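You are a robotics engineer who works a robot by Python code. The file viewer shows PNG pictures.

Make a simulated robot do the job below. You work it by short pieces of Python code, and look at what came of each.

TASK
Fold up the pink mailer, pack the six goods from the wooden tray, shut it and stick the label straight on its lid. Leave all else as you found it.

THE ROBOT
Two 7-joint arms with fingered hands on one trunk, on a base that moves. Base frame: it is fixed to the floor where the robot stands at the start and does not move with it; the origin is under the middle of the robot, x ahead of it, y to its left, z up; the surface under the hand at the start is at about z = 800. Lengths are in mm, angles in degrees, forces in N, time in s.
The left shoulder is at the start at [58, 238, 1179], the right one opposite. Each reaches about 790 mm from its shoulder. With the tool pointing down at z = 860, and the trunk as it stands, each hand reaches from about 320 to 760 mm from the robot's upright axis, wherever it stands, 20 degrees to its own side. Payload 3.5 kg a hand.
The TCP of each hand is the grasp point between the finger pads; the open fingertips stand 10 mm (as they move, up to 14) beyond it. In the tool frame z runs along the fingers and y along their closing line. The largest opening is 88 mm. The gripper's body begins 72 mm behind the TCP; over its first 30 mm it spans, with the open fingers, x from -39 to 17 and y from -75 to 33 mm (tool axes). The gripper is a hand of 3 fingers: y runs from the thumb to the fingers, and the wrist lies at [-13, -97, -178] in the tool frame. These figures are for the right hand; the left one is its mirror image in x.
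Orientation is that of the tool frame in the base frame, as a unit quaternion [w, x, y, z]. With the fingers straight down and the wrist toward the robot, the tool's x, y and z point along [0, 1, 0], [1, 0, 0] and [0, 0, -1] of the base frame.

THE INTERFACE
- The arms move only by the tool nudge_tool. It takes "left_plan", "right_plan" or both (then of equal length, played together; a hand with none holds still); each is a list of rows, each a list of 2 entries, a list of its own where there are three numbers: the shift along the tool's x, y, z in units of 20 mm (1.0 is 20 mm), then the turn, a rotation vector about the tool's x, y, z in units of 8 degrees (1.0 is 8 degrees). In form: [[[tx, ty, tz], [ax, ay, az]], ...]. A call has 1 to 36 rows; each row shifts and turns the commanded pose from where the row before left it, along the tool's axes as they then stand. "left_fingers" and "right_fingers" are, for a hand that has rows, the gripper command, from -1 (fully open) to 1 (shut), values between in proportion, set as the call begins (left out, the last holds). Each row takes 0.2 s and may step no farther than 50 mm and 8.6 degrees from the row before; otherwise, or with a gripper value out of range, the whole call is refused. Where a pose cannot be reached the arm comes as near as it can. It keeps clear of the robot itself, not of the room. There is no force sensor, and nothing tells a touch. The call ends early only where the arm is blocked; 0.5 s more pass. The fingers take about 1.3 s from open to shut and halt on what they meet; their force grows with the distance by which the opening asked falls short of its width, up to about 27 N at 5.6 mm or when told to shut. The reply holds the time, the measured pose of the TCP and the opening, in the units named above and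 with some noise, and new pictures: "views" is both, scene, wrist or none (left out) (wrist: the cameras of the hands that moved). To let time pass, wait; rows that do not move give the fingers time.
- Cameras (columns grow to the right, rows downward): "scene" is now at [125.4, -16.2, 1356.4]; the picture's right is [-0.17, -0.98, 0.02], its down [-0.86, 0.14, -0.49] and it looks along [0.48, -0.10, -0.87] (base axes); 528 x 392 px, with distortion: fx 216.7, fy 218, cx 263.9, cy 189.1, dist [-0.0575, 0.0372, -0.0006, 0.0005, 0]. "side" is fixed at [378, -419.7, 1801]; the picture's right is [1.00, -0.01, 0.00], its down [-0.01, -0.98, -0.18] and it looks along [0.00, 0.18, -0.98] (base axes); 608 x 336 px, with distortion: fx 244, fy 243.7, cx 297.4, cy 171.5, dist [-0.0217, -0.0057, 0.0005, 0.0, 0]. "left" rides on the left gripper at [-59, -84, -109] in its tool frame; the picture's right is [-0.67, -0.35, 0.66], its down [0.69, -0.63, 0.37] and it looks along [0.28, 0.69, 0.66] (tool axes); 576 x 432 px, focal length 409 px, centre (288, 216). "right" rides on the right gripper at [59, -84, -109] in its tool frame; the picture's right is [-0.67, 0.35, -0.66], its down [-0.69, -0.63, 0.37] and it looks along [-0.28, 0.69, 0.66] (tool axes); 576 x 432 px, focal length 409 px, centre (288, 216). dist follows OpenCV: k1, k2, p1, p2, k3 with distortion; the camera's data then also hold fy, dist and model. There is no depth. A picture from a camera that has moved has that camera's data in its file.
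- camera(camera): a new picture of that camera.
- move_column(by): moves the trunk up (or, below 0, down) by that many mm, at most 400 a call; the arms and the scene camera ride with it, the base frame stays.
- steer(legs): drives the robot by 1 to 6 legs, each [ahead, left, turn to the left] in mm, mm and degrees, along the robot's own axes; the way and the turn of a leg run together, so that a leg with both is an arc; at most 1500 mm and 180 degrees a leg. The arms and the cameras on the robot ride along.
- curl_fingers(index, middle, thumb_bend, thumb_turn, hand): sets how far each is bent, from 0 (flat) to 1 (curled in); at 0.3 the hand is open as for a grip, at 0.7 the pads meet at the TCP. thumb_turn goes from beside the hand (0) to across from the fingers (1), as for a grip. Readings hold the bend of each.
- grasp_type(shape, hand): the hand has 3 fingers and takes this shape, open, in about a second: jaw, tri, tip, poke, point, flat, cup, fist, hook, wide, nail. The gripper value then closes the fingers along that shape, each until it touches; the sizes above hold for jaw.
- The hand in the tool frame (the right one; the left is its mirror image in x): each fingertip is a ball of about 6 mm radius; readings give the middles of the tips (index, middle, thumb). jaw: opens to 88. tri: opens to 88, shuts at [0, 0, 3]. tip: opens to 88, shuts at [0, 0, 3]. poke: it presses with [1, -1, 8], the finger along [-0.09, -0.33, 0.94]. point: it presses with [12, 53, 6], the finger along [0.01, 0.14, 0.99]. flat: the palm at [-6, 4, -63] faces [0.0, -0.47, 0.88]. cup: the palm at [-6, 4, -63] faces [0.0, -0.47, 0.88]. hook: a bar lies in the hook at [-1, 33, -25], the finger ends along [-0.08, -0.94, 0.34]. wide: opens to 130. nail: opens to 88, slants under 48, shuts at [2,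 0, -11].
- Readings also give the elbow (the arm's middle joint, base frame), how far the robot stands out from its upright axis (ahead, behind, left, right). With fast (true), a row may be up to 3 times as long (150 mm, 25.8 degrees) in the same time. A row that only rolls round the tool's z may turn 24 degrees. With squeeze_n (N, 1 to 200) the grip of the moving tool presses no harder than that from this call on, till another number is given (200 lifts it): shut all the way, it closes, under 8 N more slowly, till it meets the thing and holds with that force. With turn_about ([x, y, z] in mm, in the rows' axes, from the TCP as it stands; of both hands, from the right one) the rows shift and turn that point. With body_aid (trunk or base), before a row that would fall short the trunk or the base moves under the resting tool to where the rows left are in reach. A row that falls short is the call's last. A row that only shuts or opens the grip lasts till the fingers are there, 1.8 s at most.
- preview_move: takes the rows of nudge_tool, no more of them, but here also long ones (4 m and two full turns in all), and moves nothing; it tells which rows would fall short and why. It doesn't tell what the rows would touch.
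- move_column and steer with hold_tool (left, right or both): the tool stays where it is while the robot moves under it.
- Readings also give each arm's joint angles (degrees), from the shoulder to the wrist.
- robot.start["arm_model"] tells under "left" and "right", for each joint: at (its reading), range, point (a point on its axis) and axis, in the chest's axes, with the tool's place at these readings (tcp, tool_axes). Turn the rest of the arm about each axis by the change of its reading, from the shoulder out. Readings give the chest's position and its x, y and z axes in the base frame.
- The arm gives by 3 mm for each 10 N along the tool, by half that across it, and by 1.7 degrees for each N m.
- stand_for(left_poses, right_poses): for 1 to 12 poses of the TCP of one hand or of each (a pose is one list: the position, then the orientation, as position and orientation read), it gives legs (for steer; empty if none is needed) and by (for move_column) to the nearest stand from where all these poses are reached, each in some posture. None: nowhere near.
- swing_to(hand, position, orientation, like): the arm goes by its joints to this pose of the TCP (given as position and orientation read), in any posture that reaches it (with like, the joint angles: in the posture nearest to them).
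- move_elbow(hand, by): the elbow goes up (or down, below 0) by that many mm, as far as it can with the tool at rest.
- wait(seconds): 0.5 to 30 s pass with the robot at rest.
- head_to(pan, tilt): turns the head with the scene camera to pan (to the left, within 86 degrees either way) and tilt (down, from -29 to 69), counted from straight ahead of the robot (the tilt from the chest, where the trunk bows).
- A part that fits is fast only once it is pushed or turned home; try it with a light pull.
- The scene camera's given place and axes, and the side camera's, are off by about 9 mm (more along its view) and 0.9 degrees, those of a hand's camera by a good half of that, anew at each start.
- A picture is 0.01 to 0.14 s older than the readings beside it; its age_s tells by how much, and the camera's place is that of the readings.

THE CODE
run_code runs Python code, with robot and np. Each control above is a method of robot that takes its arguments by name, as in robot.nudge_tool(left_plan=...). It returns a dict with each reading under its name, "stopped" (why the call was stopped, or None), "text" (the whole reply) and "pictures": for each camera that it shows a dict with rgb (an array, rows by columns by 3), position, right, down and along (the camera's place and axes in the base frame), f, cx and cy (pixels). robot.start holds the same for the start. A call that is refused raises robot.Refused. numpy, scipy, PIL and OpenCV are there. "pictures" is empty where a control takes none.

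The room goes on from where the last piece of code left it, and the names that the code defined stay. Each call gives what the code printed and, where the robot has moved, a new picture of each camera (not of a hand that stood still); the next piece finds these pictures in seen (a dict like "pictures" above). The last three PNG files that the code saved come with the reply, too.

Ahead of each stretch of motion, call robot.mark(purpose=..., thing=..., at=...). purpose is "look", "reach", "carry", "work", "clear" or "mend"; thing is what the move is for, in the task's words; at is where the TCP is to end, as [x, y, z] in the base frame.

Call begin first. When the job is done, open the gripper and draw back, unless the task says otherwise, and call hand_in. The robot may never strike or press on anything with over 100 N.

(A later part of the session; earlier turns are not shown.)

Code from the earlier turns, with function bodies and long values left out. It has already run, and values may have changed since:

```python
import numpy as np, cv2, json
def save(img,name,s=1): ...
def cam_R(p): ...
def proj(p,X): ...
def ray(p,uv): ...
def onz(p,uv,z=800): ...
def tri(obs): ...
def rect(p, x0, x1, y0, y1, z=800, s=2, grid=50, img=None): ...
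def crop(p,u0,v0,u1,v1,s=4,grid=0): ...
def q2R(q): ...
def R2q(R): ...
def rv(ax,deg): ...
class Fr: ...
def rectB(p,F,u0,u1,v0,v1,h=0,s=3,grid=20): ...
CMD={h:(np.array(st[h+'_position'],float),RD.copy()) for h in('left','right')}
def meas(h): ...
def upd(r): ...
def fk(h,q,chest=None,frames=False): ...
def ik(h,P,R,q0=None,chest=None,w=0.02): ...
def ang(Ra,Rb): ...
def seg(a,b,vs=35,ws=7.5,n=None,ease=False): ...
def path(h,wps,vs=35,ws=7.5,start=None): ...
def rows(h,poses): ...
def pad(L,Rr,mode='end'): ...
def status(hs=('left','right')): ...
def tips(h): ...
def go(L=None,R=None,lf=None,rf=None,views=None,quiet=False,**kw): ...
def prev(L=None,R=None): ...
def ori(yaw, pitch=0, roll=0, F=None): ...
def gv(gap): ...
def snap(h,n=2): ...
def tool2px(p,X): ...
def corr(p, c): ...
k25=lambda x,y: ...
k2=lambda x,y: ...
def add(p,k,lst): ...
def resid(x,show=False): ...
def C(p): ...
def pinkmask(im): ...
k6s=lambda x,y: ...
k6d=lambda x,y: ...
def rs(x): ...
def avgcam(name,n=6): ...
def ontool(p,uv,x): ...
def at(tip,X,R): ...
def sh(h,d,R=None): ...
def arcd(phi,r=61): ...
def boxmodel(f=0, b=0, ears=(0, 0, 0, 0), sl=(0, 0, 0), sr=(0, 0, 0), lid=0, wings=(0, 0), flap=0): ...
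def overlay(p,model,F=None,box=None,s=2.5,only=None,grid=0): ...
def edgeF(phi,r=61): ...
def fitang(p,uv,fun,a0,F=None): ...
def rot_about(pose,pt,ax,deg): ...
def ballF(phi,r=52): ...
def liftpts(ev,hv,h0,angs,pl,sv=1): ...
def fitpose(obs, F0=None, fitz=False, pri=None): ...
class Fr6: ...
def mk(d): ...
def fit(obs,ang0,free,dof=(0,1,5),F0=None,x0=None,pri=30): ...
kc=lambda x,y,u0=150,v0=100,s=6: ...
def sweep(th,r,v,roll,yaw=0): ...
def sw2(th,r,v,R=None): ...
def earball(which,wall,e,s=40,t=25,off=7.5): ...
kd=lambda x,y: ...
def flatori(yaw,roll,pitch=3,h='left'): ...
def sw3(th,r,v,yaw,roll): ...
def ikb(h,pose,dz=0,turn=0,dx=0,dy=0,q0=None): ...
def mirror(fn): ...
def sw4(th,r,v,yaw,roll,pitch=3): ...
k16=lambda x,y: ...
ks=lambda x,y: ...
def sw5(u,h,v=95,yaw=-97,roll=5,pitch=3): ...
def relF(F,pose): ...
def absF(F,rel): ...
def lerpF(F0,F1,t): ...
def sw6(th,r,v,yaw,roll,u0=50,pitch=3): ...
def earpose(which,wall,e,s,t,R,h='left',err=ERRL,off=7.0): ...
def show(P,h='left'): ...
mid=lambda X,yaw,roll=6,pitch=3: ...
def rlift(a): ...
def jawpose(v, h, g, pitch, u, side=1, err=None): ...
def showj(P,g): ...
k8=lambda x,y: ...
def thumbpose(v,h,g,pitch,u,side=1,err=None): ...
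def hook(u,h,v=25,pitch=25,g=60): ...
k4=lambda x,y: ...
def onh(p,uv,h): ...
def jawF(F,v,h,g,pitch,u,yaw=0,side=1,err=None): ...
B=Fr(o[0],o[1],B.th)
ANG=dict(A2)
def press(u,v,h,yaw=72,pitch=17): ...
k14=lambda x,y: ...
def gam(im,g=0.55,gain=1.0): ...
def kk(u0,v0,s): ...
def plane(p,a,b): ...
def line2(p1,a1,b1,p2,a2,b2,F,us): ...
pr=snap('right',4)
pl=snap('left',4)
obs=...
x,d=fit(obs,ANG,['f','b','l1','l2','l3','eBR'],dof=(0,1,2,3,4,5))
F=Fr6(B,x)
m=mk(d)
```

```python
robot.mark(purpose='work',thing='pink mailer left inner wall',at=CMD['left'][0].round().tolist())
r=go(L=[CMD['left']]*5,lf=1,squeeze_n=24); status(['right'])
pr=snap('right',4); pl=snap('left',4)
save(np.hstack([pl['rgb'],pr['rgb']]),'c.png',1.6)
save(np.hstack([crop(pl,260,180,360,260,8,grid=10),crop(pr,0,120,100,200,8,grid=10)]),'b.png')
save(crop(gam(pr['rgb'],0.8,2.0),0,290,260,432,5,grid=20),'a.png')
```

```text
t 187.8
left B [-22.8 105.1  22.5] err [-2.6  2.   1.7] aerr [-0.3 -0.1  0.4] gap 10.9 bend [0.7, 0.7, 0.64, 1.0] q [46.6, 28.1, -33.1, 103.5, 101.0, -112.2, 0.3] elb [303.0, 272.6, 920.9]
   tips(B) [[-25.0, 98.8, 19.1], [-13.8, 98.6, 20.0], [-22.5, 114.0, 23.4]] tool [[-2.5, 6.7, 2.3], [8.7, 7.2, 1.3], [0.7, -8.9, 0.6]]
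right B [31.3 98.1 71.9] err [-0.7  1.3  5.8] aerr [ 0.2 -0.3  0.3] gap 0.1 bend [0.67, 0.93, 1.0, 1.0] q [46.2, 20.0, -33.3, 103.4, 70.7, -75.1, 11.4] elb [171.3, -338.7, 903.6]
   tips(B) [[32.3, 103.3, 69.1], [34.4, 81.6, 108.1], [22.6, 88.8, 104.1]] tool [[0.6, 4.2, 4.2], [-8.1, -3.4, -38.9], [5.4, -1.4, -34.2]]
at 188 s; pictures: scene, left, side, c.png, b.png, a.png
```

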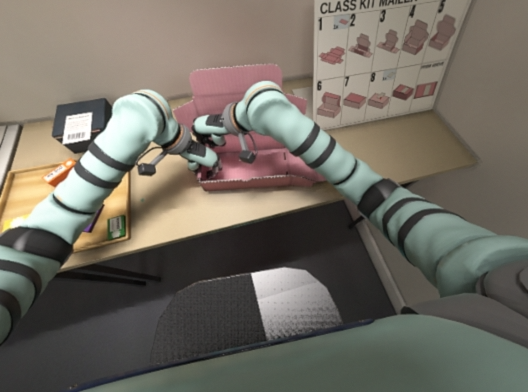

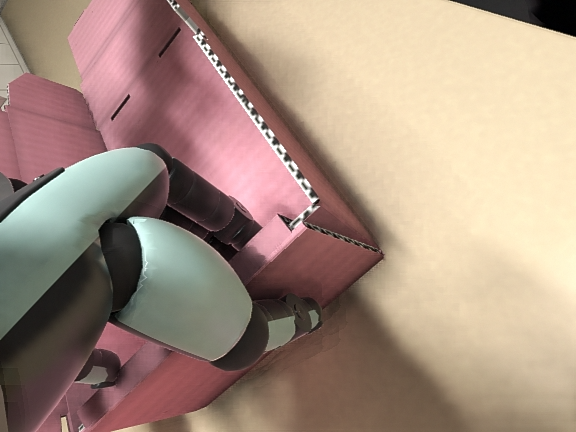

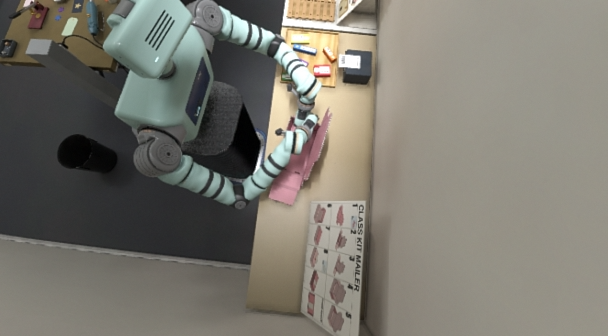

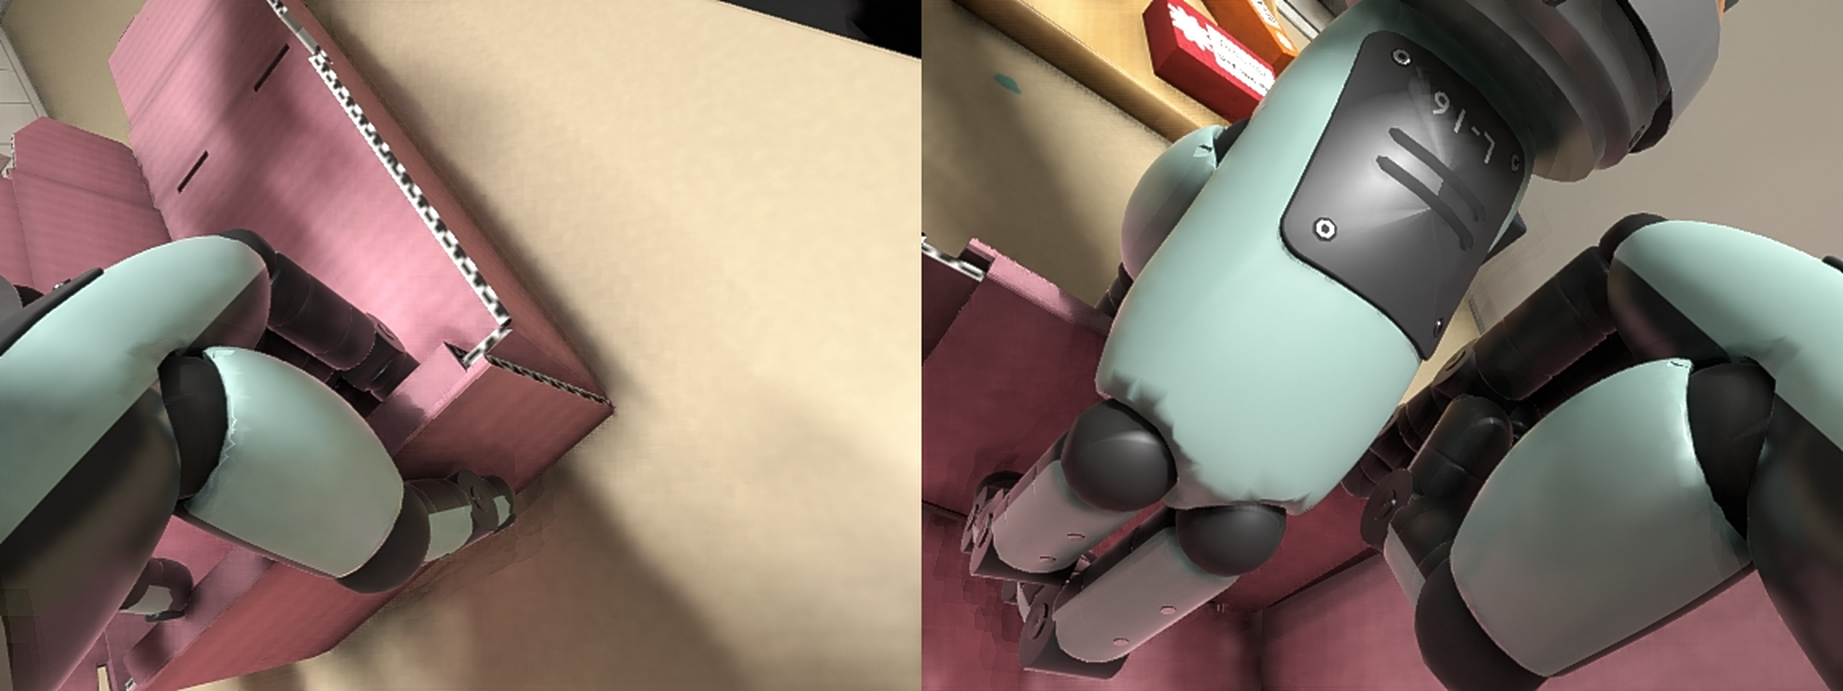

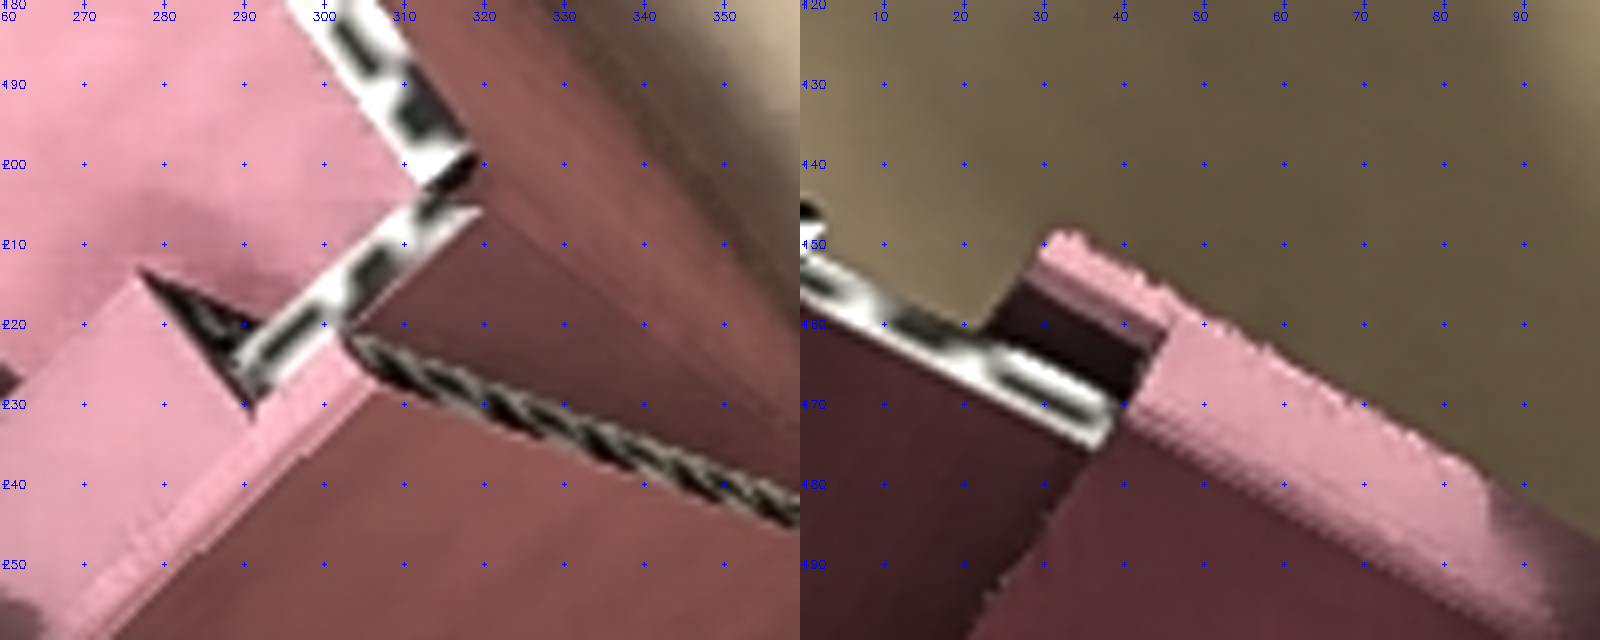

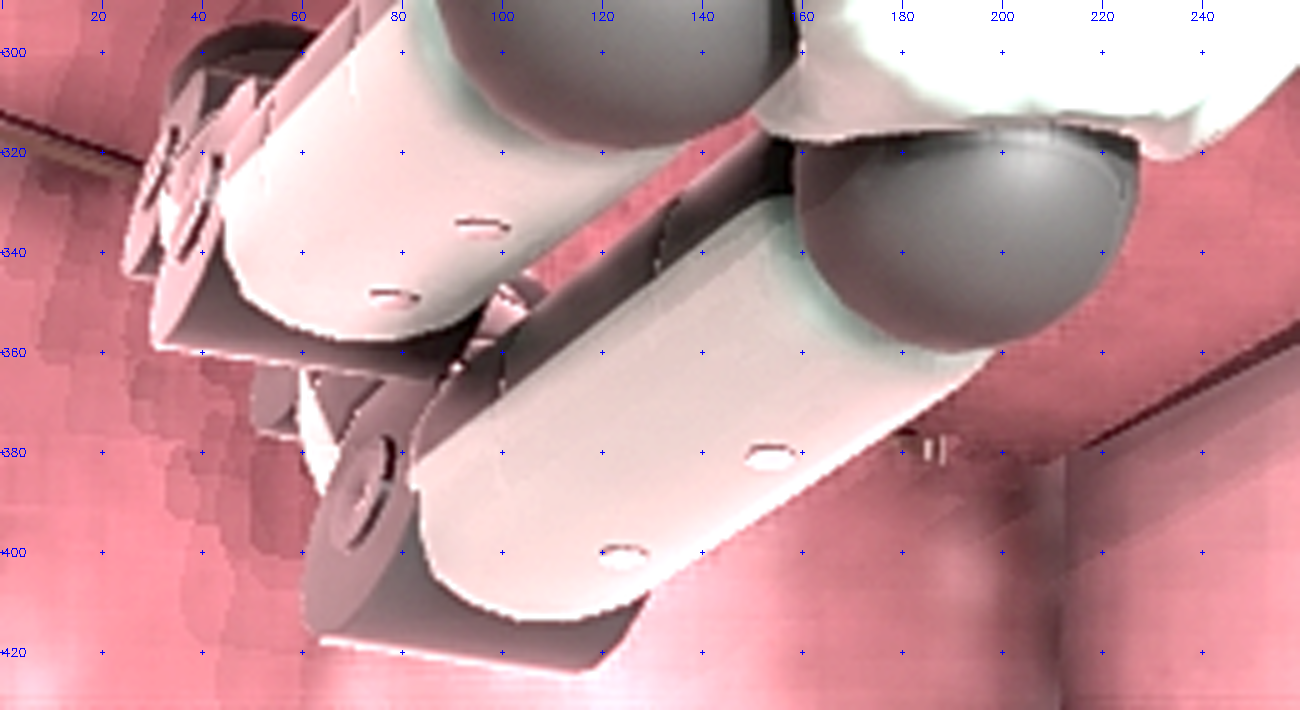

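```python
obs=[(pl,k16(613,410),'floor',3),(pl,k16(508,322),'front',1),(pl,(304,223.5),'outerL',2),(pl,k16(329,650),'floor',0),
(pl,k16(255,91),'slot-1-1',(0,3)),(pl,k16(288,46),'slot-1-1',(1,2)),(pl,k16(207,152),'slot1-1',(0,3)),(pl,k16(179,191),'slot1-1',(1,2)),(pl,(279,215.5),'stripL',2),(pr,(41.5,168),'stripL',2),(pr,(31,150.5),'outerL',2),(pr,(207,383),'innerL',1),(pl,k16(12,172),'back',2),(pl,k16(46,118),'eBR',4)]
x,d=fit(obs,ANG,['f','b','l1','l2','l3','eBR'],dof=(0,1,2,3,4,5))
F=Fr6(B,x); m=mk(d)
print(m['stripL'].round(1).tolist(),m['innerL'][:4].round(1).tolist())
print('strip end',[F.inv(tri([(C(pr),a),(C(pl),b)])[0]).round(1) for a,b in(((40.5,169.5),(277,213)),((46.5,159.5),(291,232)))])
print('ear top inner edge',line2(pr,(0,156.5),(36,175),pl,(311.5,204),(288.5,222.5),F,[-62,-52]))
print('L tips in F',F.inv(B.p(tips('left'))).round(1),'R',F.inv(B.p(tips('right')))[0].round(1), 'cam',F.inv(np.array(C(pr)['position'])).round(0))
pr=snap('right',12)
save(crop(gam(pr['rgb'],0.8,2.8),160,355,230,400,16,grid=10),'a.png')
save(crop(gam(pr['rgb'],0.8,2.8),0,295,50,340,16,grid=10),'b.png')
q=dict(pr); q['rgb']=gam(pr['rgb'],0.8,2.8); save(overlay(q,m,F,(0,290,240,400),6,only=['floor','innerL','slot']),'c.png')
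```

```text
pose [ 3.5 -0.5  6.3 -3.4 -0.1  0.8] {'f': 83.3, 'b': 82.8, 'l1': 89.4, 'l2': 73.7, 'l3': 103.8, 'eBR': 25.9} res [0.9 0.  0.6 0.3 0.6 0.8 0.9 0.7 1.  0.6 0.5 0.2 0.7 5.6]
[[52.5, 107.9, 63.4], [52.5, 102.2, 65.2], [-52.5, 102.2, 65.2], [-52.5, 107.9, 63.4]] [[52.0, 102.6, 65.4], [49.6, 99.3, 6.5], [40.0, 99.3, 6.5], [39.0, 99.2, 3.5]]
strip end [array([-53. , 100.8,  65.6]), array([-52.7, 107.4,  63.9])]
ear top inner edge [[-62.0, 103.6, 60.6], [-52.0, 103.1, 61.4]]
L tips in F [[-27.   98.8  18.7]
 [-15.8  98.3  19.6]
 [-24.2 113.6  23.9]] R [30.5 99.5 68.7] cam [-62.  10. 144.]
at 188 s; pictures: a.png, b.png, c.png
```

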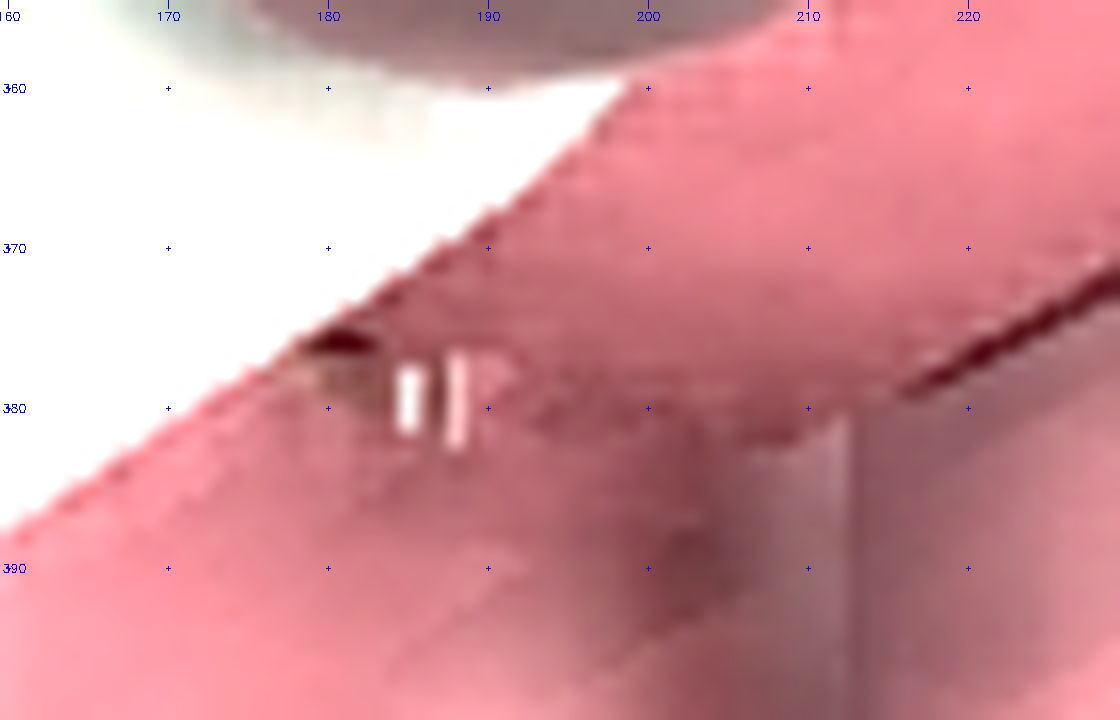

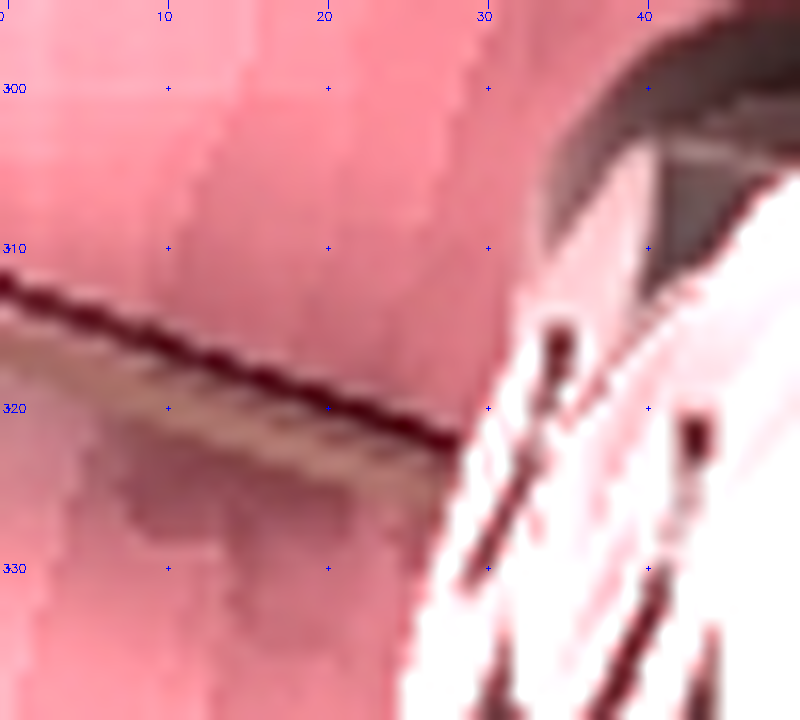

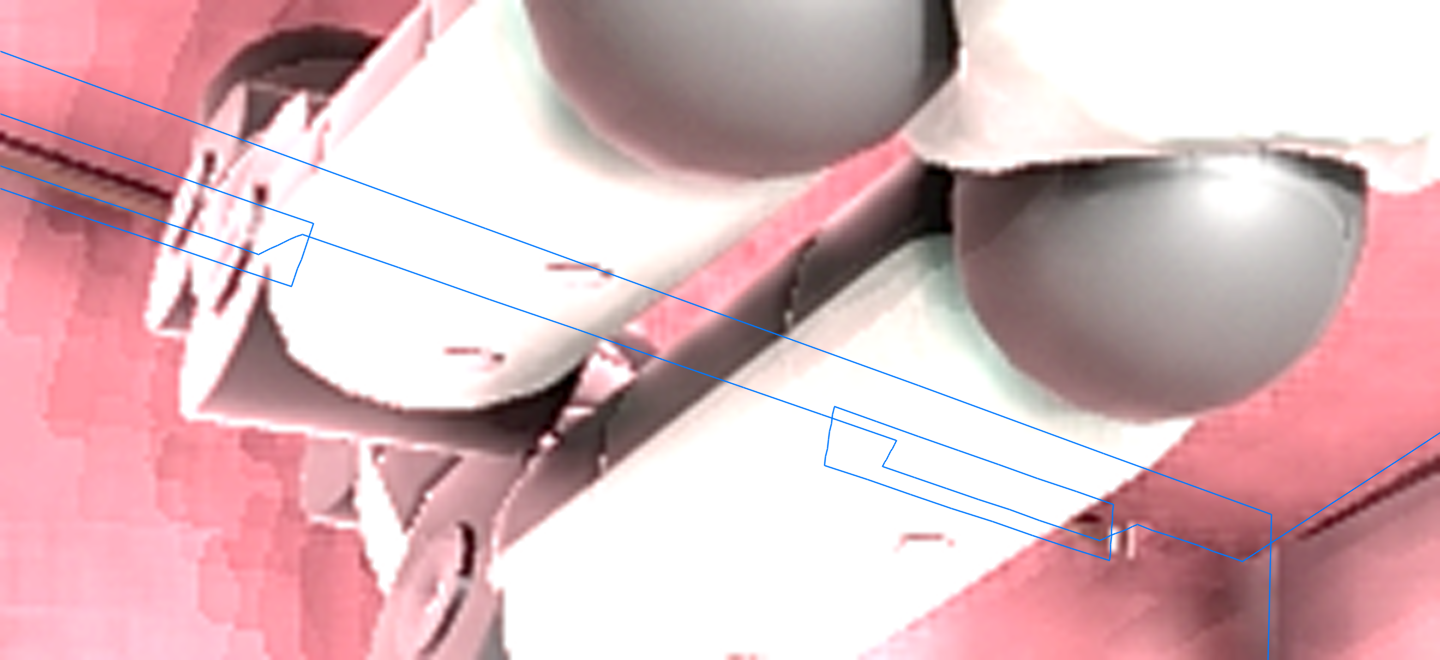

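```python
pr0=pr
robot.mark(purpose='work',thing='pink mailer left inner wall',at=CMD['left'][0].round().tolist())
r=go(L=[CMD['left']]*2,lf=gv(21)); status(['right'])
pr=snap('right',6); pl=snap('left',4)
save(np.hstack([pl['rgb'],pr['rgb']]),'c.png',1.6)
save(np.hstack([crop(pl,260,180,360,260,8,grid=10),crop(pr,0,120,100,200,8,grid=10)]),'b.png')
save(crop(gam(pr['rgb'],0.8,2.4),0,290,260,432,5,grid=20),'a.png')
```

```text
t 189.3
left B [-21.4 104.7  22.5] err [-1.2  1.6  1.7] aerr [-0.2 -0.1  0.5] gap 19.7 bend [0.61, 0.61, 0.61, 1.0] q [46.8, 28.1, -33.2, 103.6, 100.9, -112.3, 0.5] elb [303.0, 272.6, 920.9]
   tips(B) [[-25.7, 89.6, 16.5], [-10.4, 89.6, 16.4], [-22.1, 121.9, 23.0]] tool [[-5.0, 15.7, 3.3], [10.3, 16.4, 3.3], [0.0, -17.0, 2.5]]
right B [31.6 98.3 71.8] err [-0.4  1.5  5.7] aerr [ 0.2 -0.3  0.3] gap 0.1 bend [0.68, 0.93, 1.0, 1.0] q [46.2, 19.9, -33.4, 103.5, 70.6, -75.1, 11.4] elb [170.7, -336.1, 905.2]
   tips(B) [[31.5, 102.3, 69.9], [34.7, 81.8, 108.0], [22.9, 89.1, 104.0]] tool [[1.3, 3.0, 2.9], [-8.1, -3.4, -38.9], [5.4, -1.4, -34.2]]
at 189 s; pictures: scene, left, side, c.png, b.png, a.png
```

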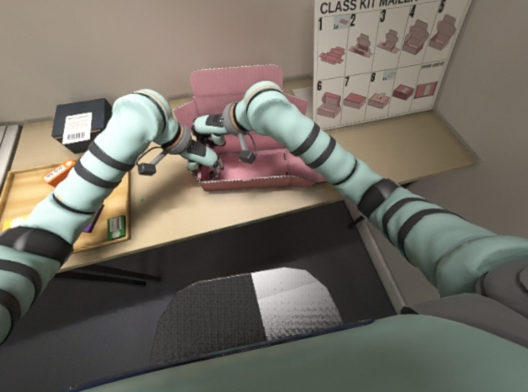

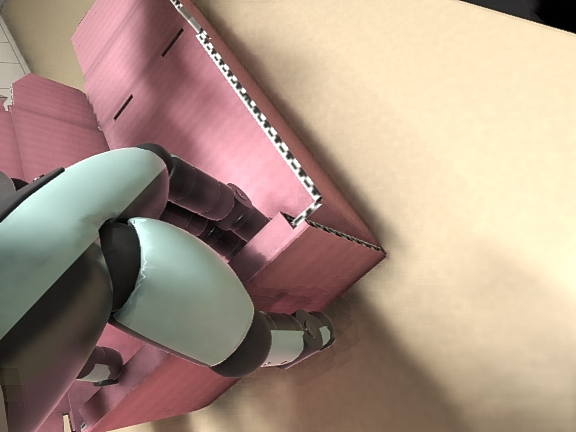

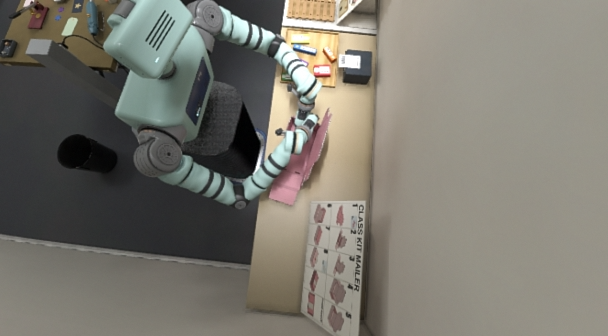

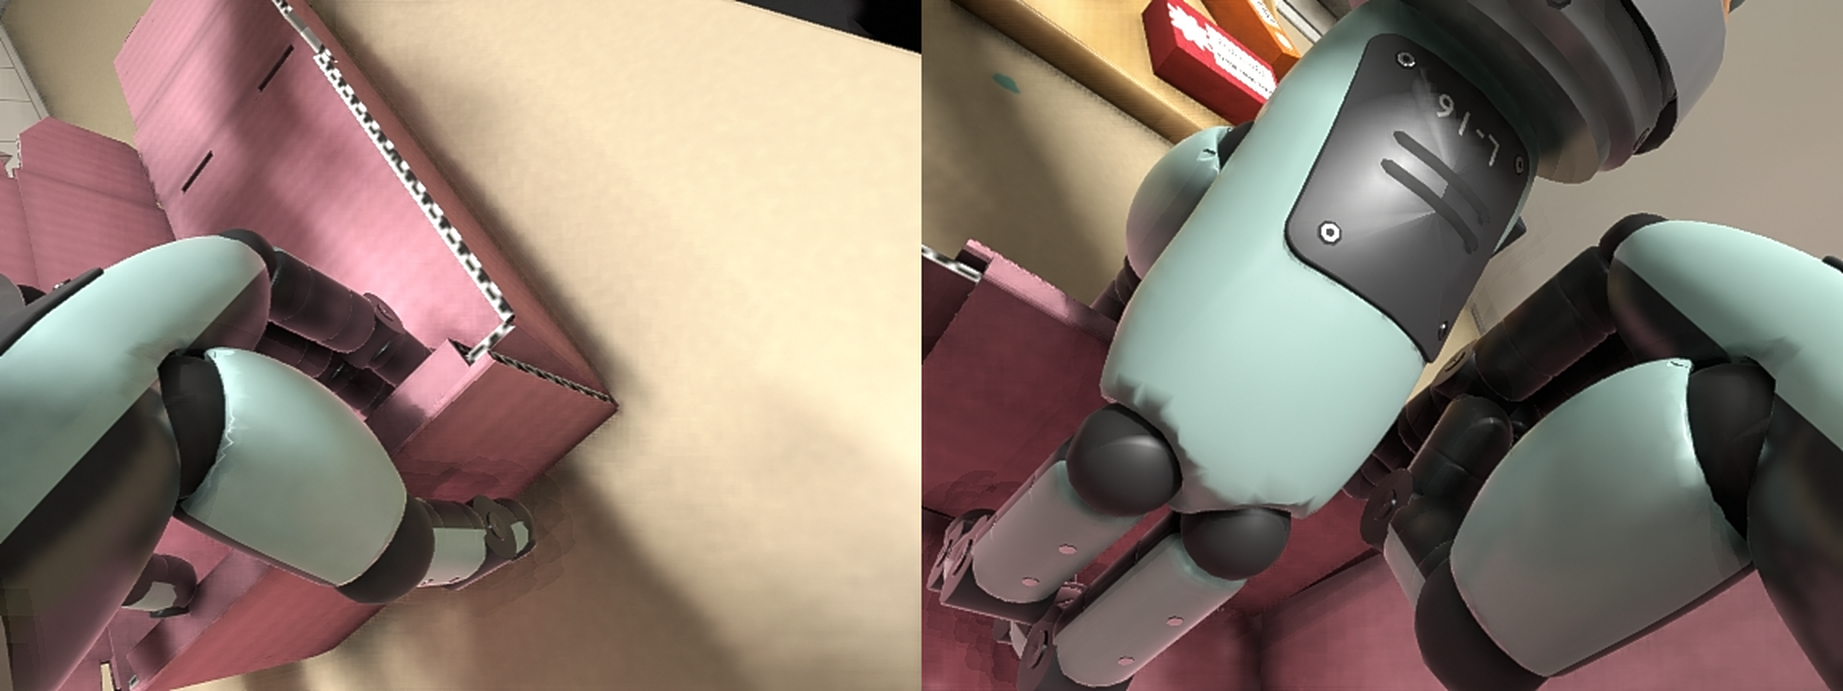

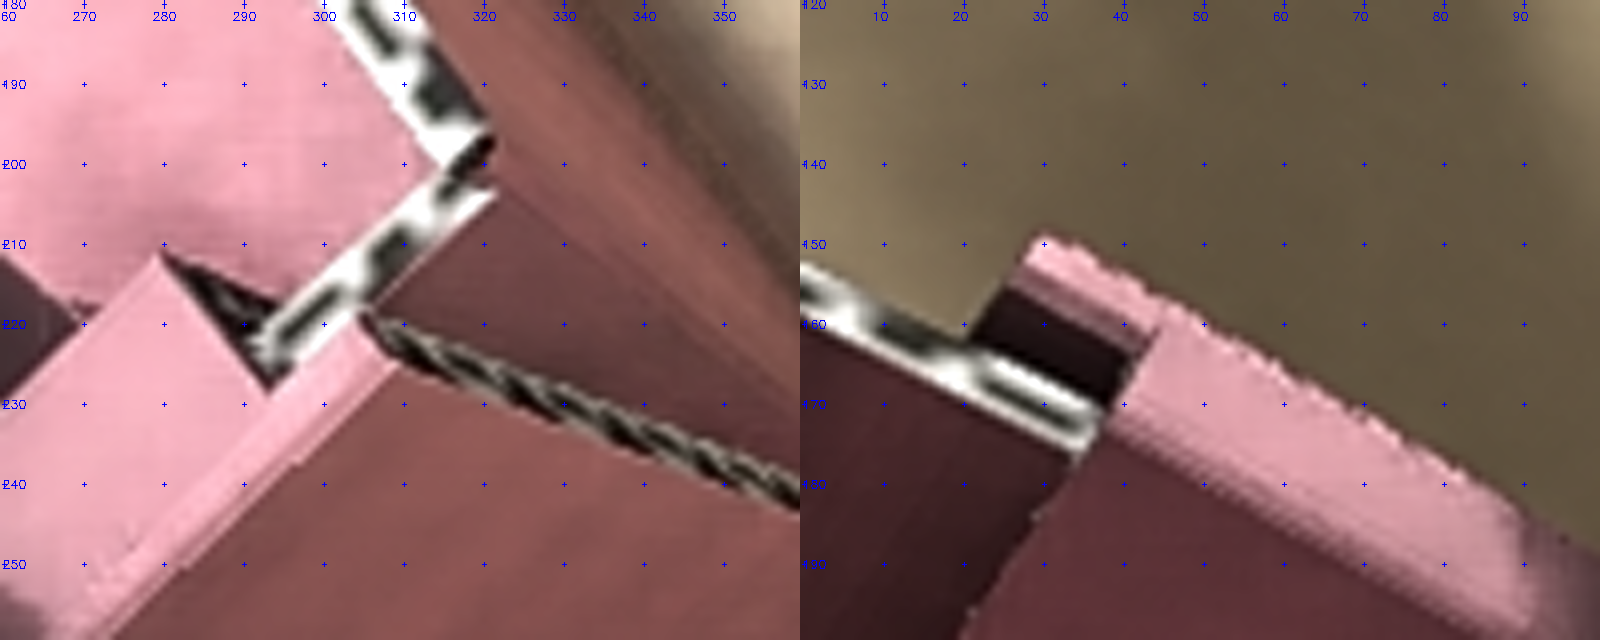

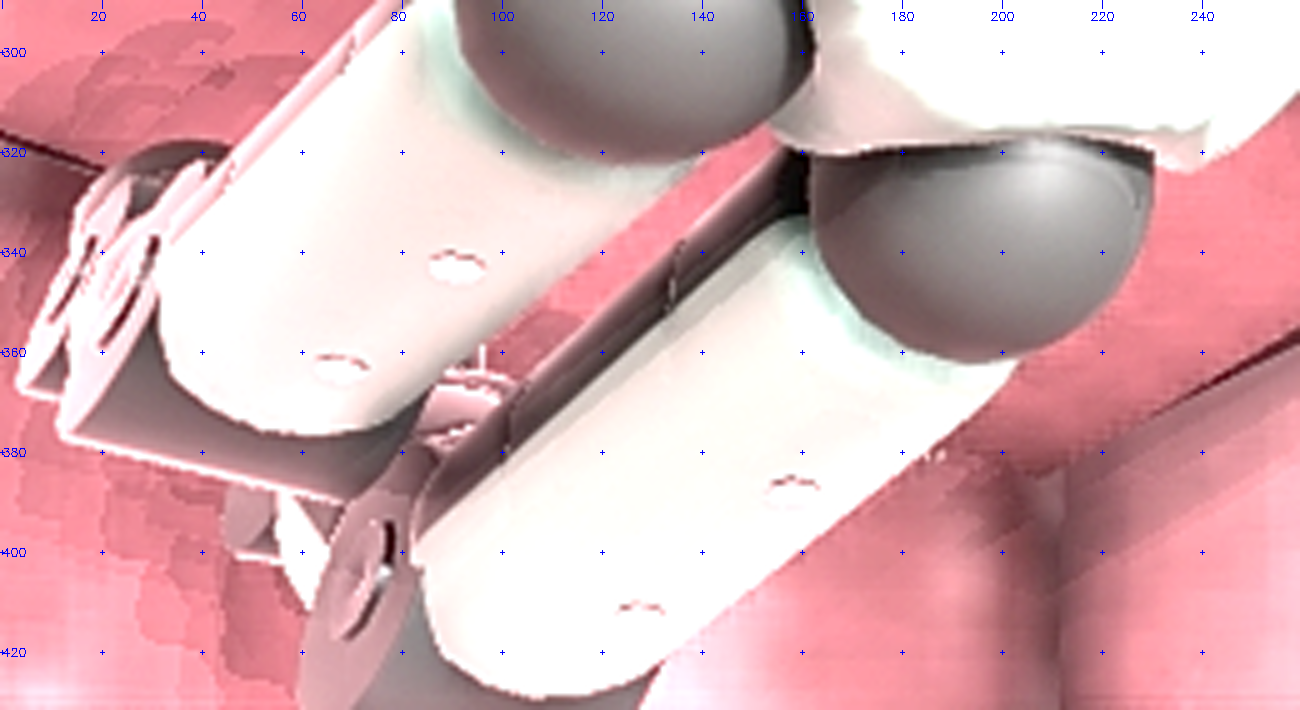

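```python
pr0=pr
P=path('right',[(*sh('right',(0,0,7)),3.5),(*sh('right',(0,0,14)),7)])
robot.mark(purpose='clear',thing='pink mailer left side wall top',at=P[-1][0].round().tolist())
r=go(R=P); status(['left'])
pr=snap('right',6); pl=snap('left',4)
save(np.hstack([pl['rgb'],pr['rgb']]),'c.png',1.6)
save(np.hstack([crop(pl,260,170,360,250,8,grid=10),crop(pr,0,140,100,220,8,grid=10)]),'b.png')
save(crop(gam(pr['rgb'],0.8,2.4),0,290,260,432,5,grid=20),'a.png')
```

```text
t 190.4
right B [31.7 98.9 81. ] err [-0.3  2.   0.9] aerr [-0.3 -0.1  0.2] gap 0.1 bend [0.71, 0.93, 1.0, 1.0] q [47.5, 20.4, -33.2, 104.0, 71.6, -76.6, 13.2] elb [176.9, -338.3, 910.0]
   tips(B) [[30.5, 101.2, 78.1], [34.8, 82.6, 117.3], [23.0, 89.9, 113.3]] tool [[1.8, 1.0, 3.3], [-8.1, -3.4, -38.9], [5.4, -1.4, -34.2]]
left B [-21.  105.2  22.5] err [-0.8  2.1  1.7] aerr [-0.2 -0.1  0.5] gap 21.0 bend [0.61, 0.61, 0.61, 1.0] q [46.8, 28.2, -33.2, 103.9, 101.0, -112.3, 0.7] elb [298.4, 276.0, 922.5]
   tips(B) [[-25.8, 89.9, 17.2], [-10.0, 90.0, 16.4], [-21.8, 122.3, 23.0]] tool [[-5.4, 15.7, 2.6], [10.3, 16.4, 3.3], [0.0, -17.0, 2.5]]
at 190 s; pictures: scene, right, side, c.png, b.png, a.png
```

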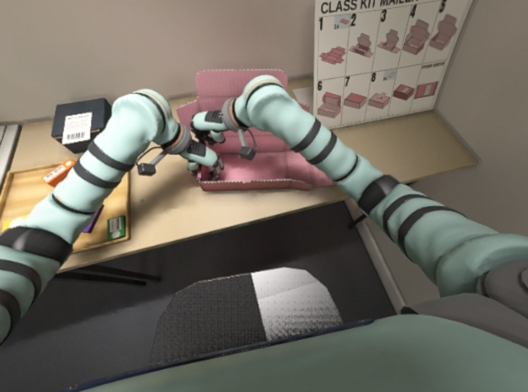

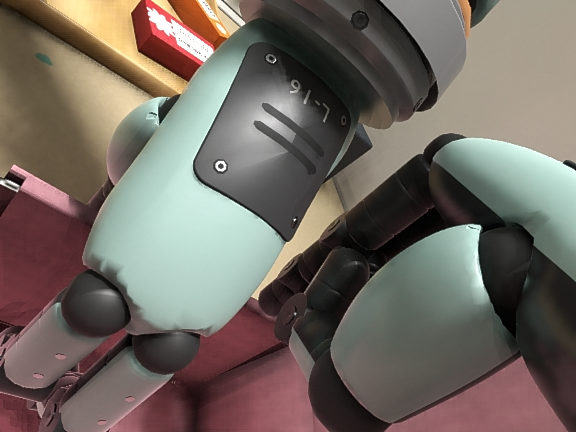

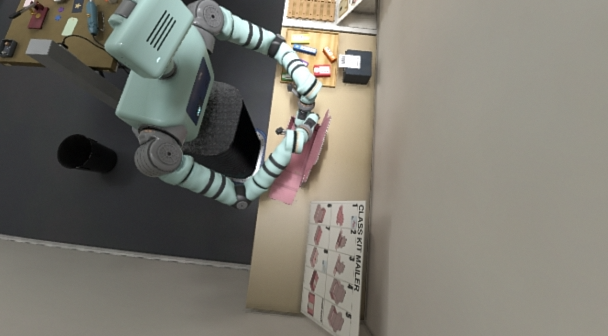

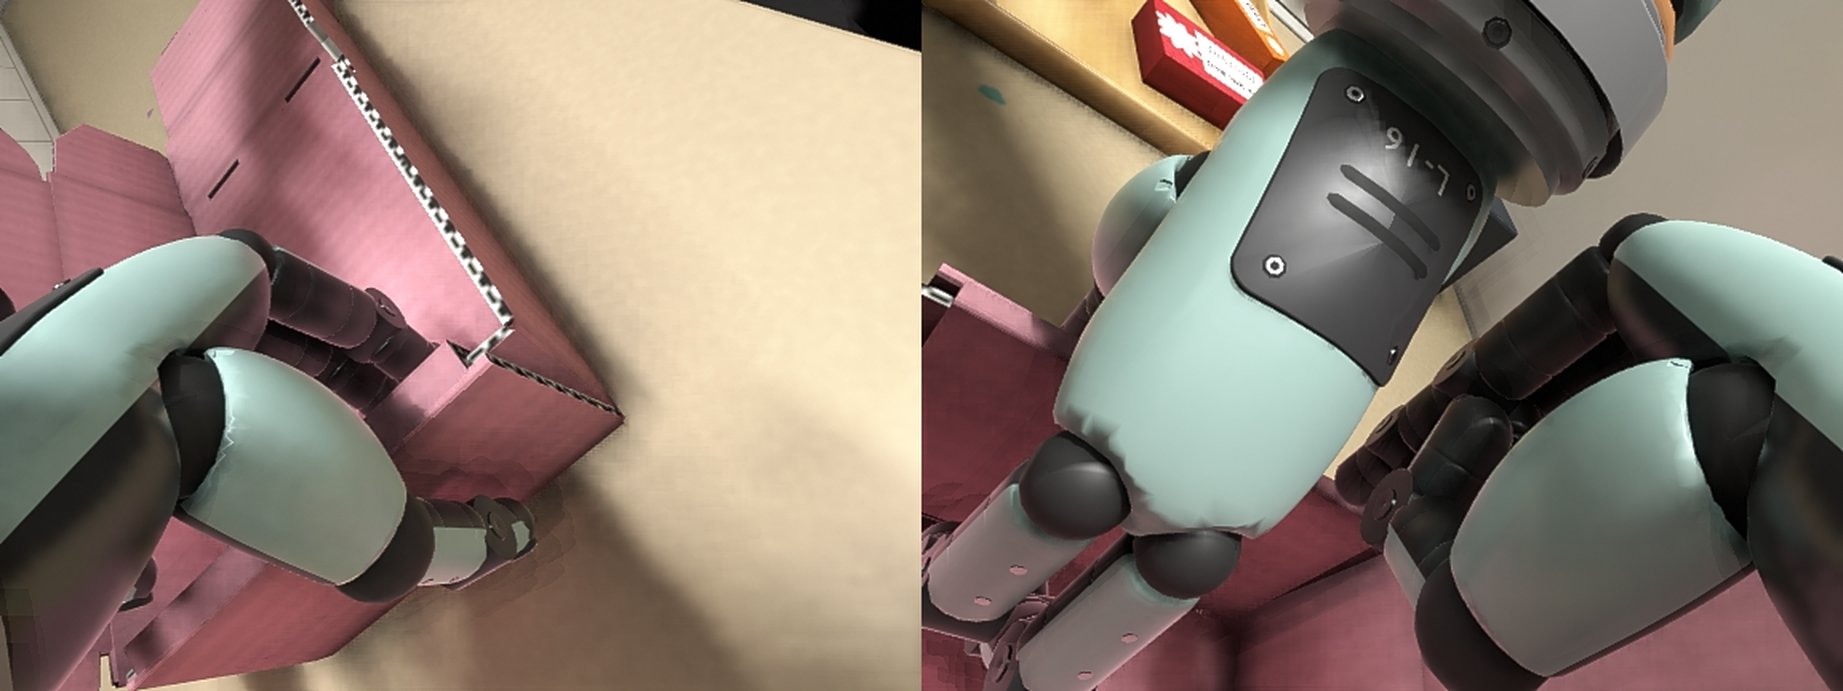

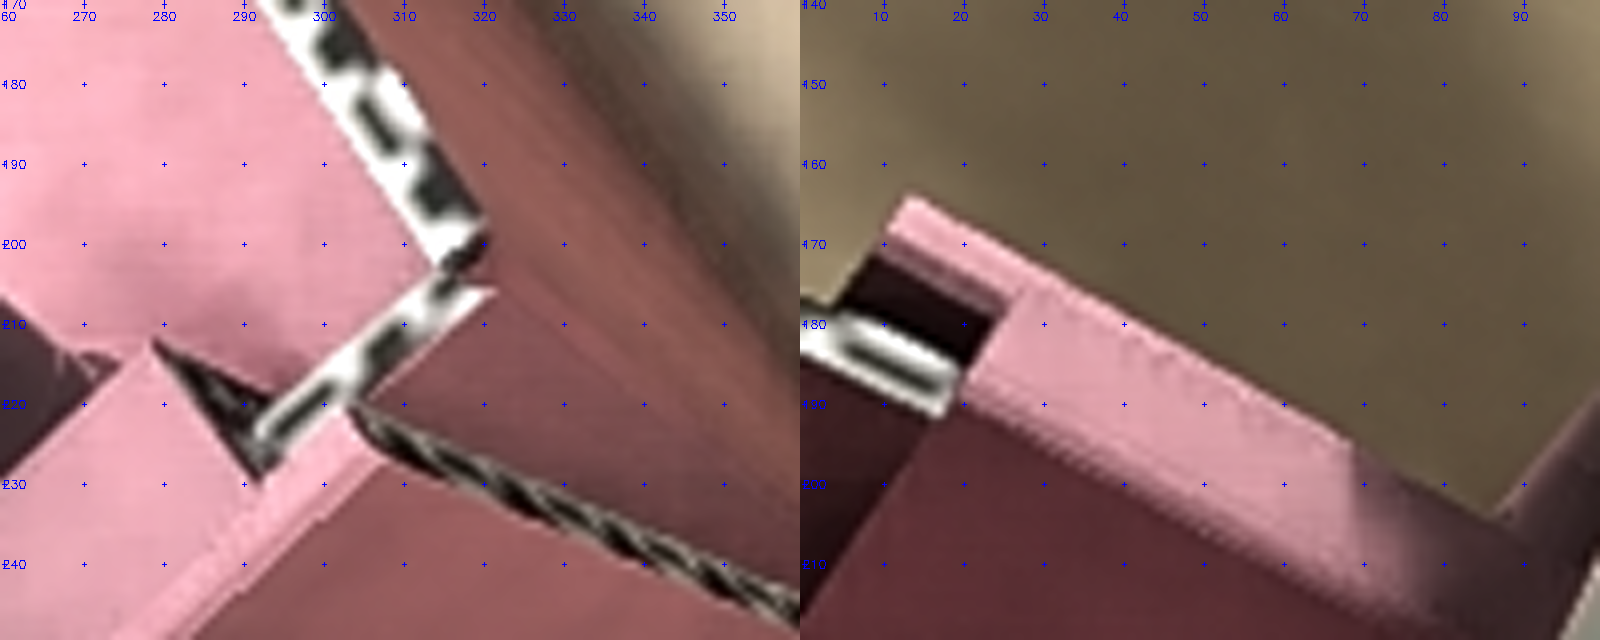

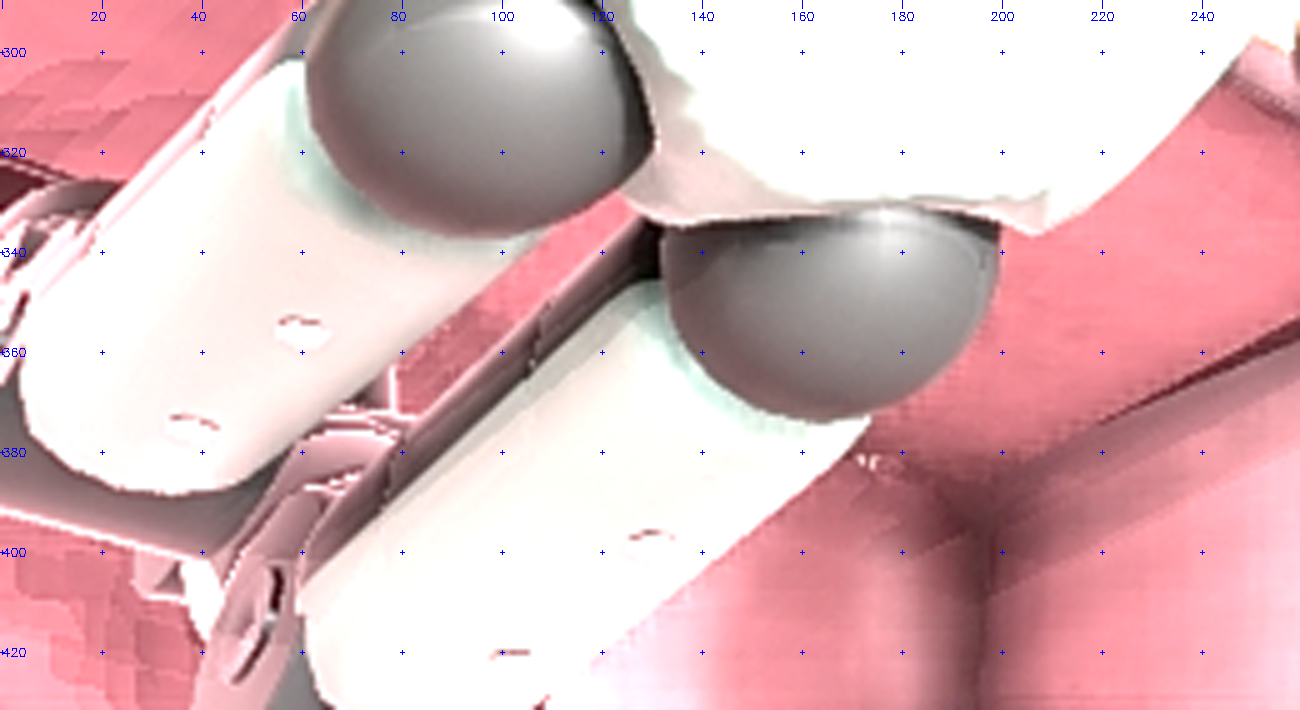

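```python
obs=[(pl,k16(624,419),'floor',3),(pl,k16(509,322),'front',1),(pl,(304.5,222),'outerL',2),(pl,k16(333,654),'floor',0),
(pl,k16(287,100),'slot-1-1',(0,3)),(pl,k16(319,60),'slot-1-1',(1,2)),(pl,k16(238,161),'slot1-1',(0,3)),(pl,k16(209,197),'slot1-1',(1,2)),(pl,(280.5,214.5),'stripL',2),(pr,(21,185),'stripL',2),(pr,(12,166.5),'outerL',2),(pr,(191,389),'innerL',1),(pl,k16(50,180),'back',2)]
x,d=fit(obs,ANG,['f','b','l1','l2','l3'],dof=(0,1,2,3,4,5))
F=Fr6(B,x); m=mk(d); print(m['innerL'][:4].round(1).tolist(), F.inv(B.p(tips('left'))).round(1).tolist())
import linecache
ks_=[k for k in linecache.cache if any('earpose(' in l or 'flatori(' in l for l in (linecache.cache[k][2] if len(linecache.cache[k])==4 else []))]
print(ks_)
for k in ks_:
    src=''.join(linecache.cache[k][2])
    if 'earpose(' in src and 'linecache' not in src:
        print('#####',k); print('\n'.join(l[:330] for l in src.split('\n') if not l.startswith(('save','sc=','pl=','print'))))
```

```text
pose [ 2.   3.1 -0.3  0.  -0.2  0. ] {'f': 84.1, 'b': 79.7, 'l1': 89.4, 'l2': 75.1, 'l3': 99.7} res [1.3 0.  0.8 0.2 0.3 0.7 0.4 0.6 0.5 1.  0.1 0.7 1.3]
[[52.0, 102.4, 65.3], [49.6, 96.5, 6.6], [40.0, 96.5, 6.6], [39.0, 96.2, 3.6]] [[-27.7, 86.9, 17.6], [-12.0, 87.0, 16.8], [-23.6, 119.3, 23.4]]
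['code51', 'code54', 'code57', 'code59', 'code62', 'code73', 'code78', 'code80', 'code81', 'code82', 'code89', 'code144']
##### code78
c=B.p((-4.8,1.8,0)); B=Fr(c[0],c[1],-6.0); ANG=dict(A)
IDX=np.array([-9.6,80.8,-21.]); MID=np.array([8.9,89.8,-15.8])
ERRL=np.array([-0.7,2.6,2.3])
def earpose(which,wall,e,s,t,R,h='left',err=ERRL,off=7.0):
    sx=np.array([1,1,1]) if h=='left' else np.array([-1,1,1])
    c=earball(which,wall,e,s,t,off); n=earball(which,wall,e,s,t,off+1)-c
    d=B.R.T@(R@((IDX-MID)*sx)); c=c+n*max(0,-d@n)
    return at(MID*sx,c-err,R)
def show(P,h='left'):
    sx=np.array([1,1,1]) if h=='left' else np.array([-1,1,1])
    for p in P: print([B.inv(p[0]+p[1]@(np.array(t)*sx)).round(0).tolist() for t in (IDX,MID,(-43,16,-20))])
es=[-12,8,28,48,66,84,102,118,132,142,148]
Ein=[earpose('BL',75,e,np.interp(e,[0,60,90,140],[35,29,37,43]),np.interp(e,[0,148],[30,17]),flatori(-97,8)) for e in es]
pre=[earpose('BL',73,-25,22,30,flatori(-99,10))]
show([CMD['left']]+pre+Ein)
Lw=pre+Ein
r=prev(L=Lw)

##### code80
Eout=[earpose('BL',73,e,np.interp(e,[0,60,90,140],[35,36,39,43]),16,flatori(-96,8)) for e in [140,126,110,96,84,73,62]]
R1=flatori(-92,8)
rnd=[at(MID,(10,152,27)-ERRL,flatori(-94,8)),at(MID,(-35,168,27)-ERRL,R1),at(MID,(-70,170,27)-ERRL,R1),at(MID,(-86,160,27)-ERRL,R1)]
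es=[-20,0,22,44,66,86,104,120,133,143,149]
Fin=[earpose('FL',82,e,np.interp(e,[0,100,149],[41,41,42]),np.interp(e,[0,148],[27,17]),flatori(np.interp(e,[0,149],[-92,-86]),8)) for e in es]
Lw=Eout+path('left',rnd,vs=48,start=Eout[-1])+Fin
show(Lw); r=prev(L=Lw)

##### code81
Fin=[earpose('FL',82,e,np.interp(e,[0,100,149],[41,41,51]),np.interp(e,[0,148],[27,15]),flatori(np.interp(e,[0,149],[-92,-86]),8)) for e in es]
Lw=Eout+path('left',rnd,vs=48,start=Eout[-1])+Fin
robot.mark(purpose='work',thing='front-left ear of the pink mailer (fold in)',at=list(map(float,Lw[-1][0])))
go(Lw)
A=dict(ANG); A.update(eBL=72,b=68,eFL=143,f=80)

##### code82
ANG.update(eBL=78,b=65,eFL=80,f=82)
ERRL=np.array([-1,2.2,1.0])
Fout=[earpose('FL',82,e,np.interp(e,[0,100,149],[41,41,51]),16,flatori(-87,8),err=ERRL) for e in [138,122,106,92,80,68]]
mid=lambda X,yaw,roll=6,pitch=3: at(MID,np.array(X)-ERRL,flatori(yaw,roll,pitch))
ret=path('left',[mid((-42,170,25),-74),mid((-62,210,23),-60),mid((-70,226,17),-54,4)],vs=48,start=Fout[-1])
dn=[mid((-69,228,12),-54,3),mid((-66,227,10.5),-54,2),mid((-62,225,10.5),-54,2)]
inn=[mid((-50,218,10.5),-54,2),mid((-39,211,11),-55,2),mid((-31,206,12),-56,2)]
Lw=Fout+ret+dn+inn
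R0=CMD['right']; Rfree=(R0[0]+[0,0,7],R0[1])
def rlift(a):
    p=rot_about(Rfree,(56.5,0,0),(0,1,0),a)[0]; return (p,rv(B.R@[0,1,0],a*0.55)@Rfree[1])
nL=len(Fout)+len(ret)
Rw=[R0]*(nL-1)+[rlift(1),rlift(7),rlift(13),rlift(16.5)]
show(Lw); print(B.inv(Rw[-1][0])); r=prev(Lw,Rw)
at 190 s; pictures: none, as the robot has not moved
```

```python
keys=sorted([k for k in linecache.cache if k.startswith('code') and k[4:].isdigit()],key=lambda k:int(k[4:]))
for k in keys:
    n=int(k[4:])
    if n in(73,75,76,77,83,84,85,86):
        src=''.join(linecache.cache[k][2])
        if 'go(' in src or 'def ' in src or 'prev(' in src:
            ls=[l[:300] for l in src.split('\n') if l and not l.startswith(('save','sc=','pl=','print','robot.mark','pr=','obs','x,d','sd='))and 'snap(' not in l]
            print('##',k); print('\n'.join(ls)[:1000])
c=F.p((0,0,0)); B=Fr(c[0],c[1],B.th); ANG.update(d); ANG.update(b=80,eBR=0,eFR=-9,lid=-4,flap=0); print(B.o,B.th)
sc=avgcam('scene',8); sd=avgcam('side',8)
save(overlay(sd,mk(ANG),B,(240,90,360,230),7,grid=10),'a.png')
save(overlay(sc,mk(ANG),B,(160,50,420,240),4,grid=20),'b.png')
```

```text
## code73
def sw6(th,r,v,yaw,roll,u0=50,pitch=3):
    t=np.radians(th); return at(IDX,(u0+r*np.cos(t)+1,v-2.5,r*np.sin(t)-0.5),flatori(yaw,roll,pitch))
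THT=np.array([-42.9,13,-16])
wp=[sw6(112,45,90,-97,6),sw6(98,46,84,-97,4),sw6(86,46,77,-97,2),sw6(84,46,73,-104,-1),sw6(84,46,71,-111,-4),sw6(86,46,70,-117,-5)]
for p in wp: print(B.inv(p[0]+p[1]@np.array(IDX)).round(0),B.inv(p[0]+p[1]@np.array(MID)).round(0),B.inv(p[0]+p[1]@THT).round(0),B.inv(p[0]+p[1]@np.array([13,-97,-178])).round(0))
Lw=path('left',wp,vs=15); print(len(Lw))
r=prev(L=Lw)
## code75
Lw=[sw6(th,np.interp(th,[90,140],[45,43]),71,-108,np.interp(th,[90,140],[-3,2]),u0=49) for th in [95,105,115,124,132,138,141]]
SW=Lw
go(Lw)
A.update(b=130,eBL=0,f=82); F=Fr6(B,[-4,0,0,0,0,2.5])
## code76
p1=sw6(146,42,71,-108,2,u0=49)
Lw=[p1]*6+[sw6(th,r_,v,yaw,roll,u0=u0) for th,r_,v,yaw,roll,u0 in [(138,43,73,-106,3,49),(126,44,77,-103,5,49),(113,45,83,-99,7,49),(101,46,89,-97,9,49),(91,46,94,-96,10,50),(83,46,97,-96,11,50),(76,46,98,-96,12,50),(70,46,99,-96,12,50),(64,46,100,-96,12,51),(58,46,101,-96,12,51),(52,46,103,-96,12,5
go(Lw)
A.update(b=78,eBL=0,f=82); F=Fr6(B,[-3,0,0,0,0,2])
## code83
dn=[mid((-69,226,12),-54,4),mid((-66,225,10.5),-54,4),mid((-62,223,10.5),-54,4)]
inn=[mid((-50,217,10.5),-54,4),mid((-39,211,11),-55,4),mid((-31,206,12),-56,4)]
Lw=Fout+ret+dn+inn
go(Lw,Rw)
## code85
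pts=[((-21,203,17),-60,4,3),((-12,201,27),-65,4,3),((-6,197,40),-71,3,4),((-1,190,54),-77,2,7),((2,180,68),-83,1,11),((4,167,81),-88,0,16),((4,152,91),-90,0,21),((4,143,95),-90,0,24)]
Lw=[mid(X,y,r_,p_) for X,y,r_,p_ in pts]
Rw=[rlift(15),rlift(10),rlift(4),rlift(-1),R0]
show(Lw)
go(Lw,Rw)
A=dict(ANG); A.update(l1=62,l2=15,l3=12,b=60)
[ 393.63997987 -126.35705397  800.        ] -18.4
at 190 s; pictures: a.png, b.png
```

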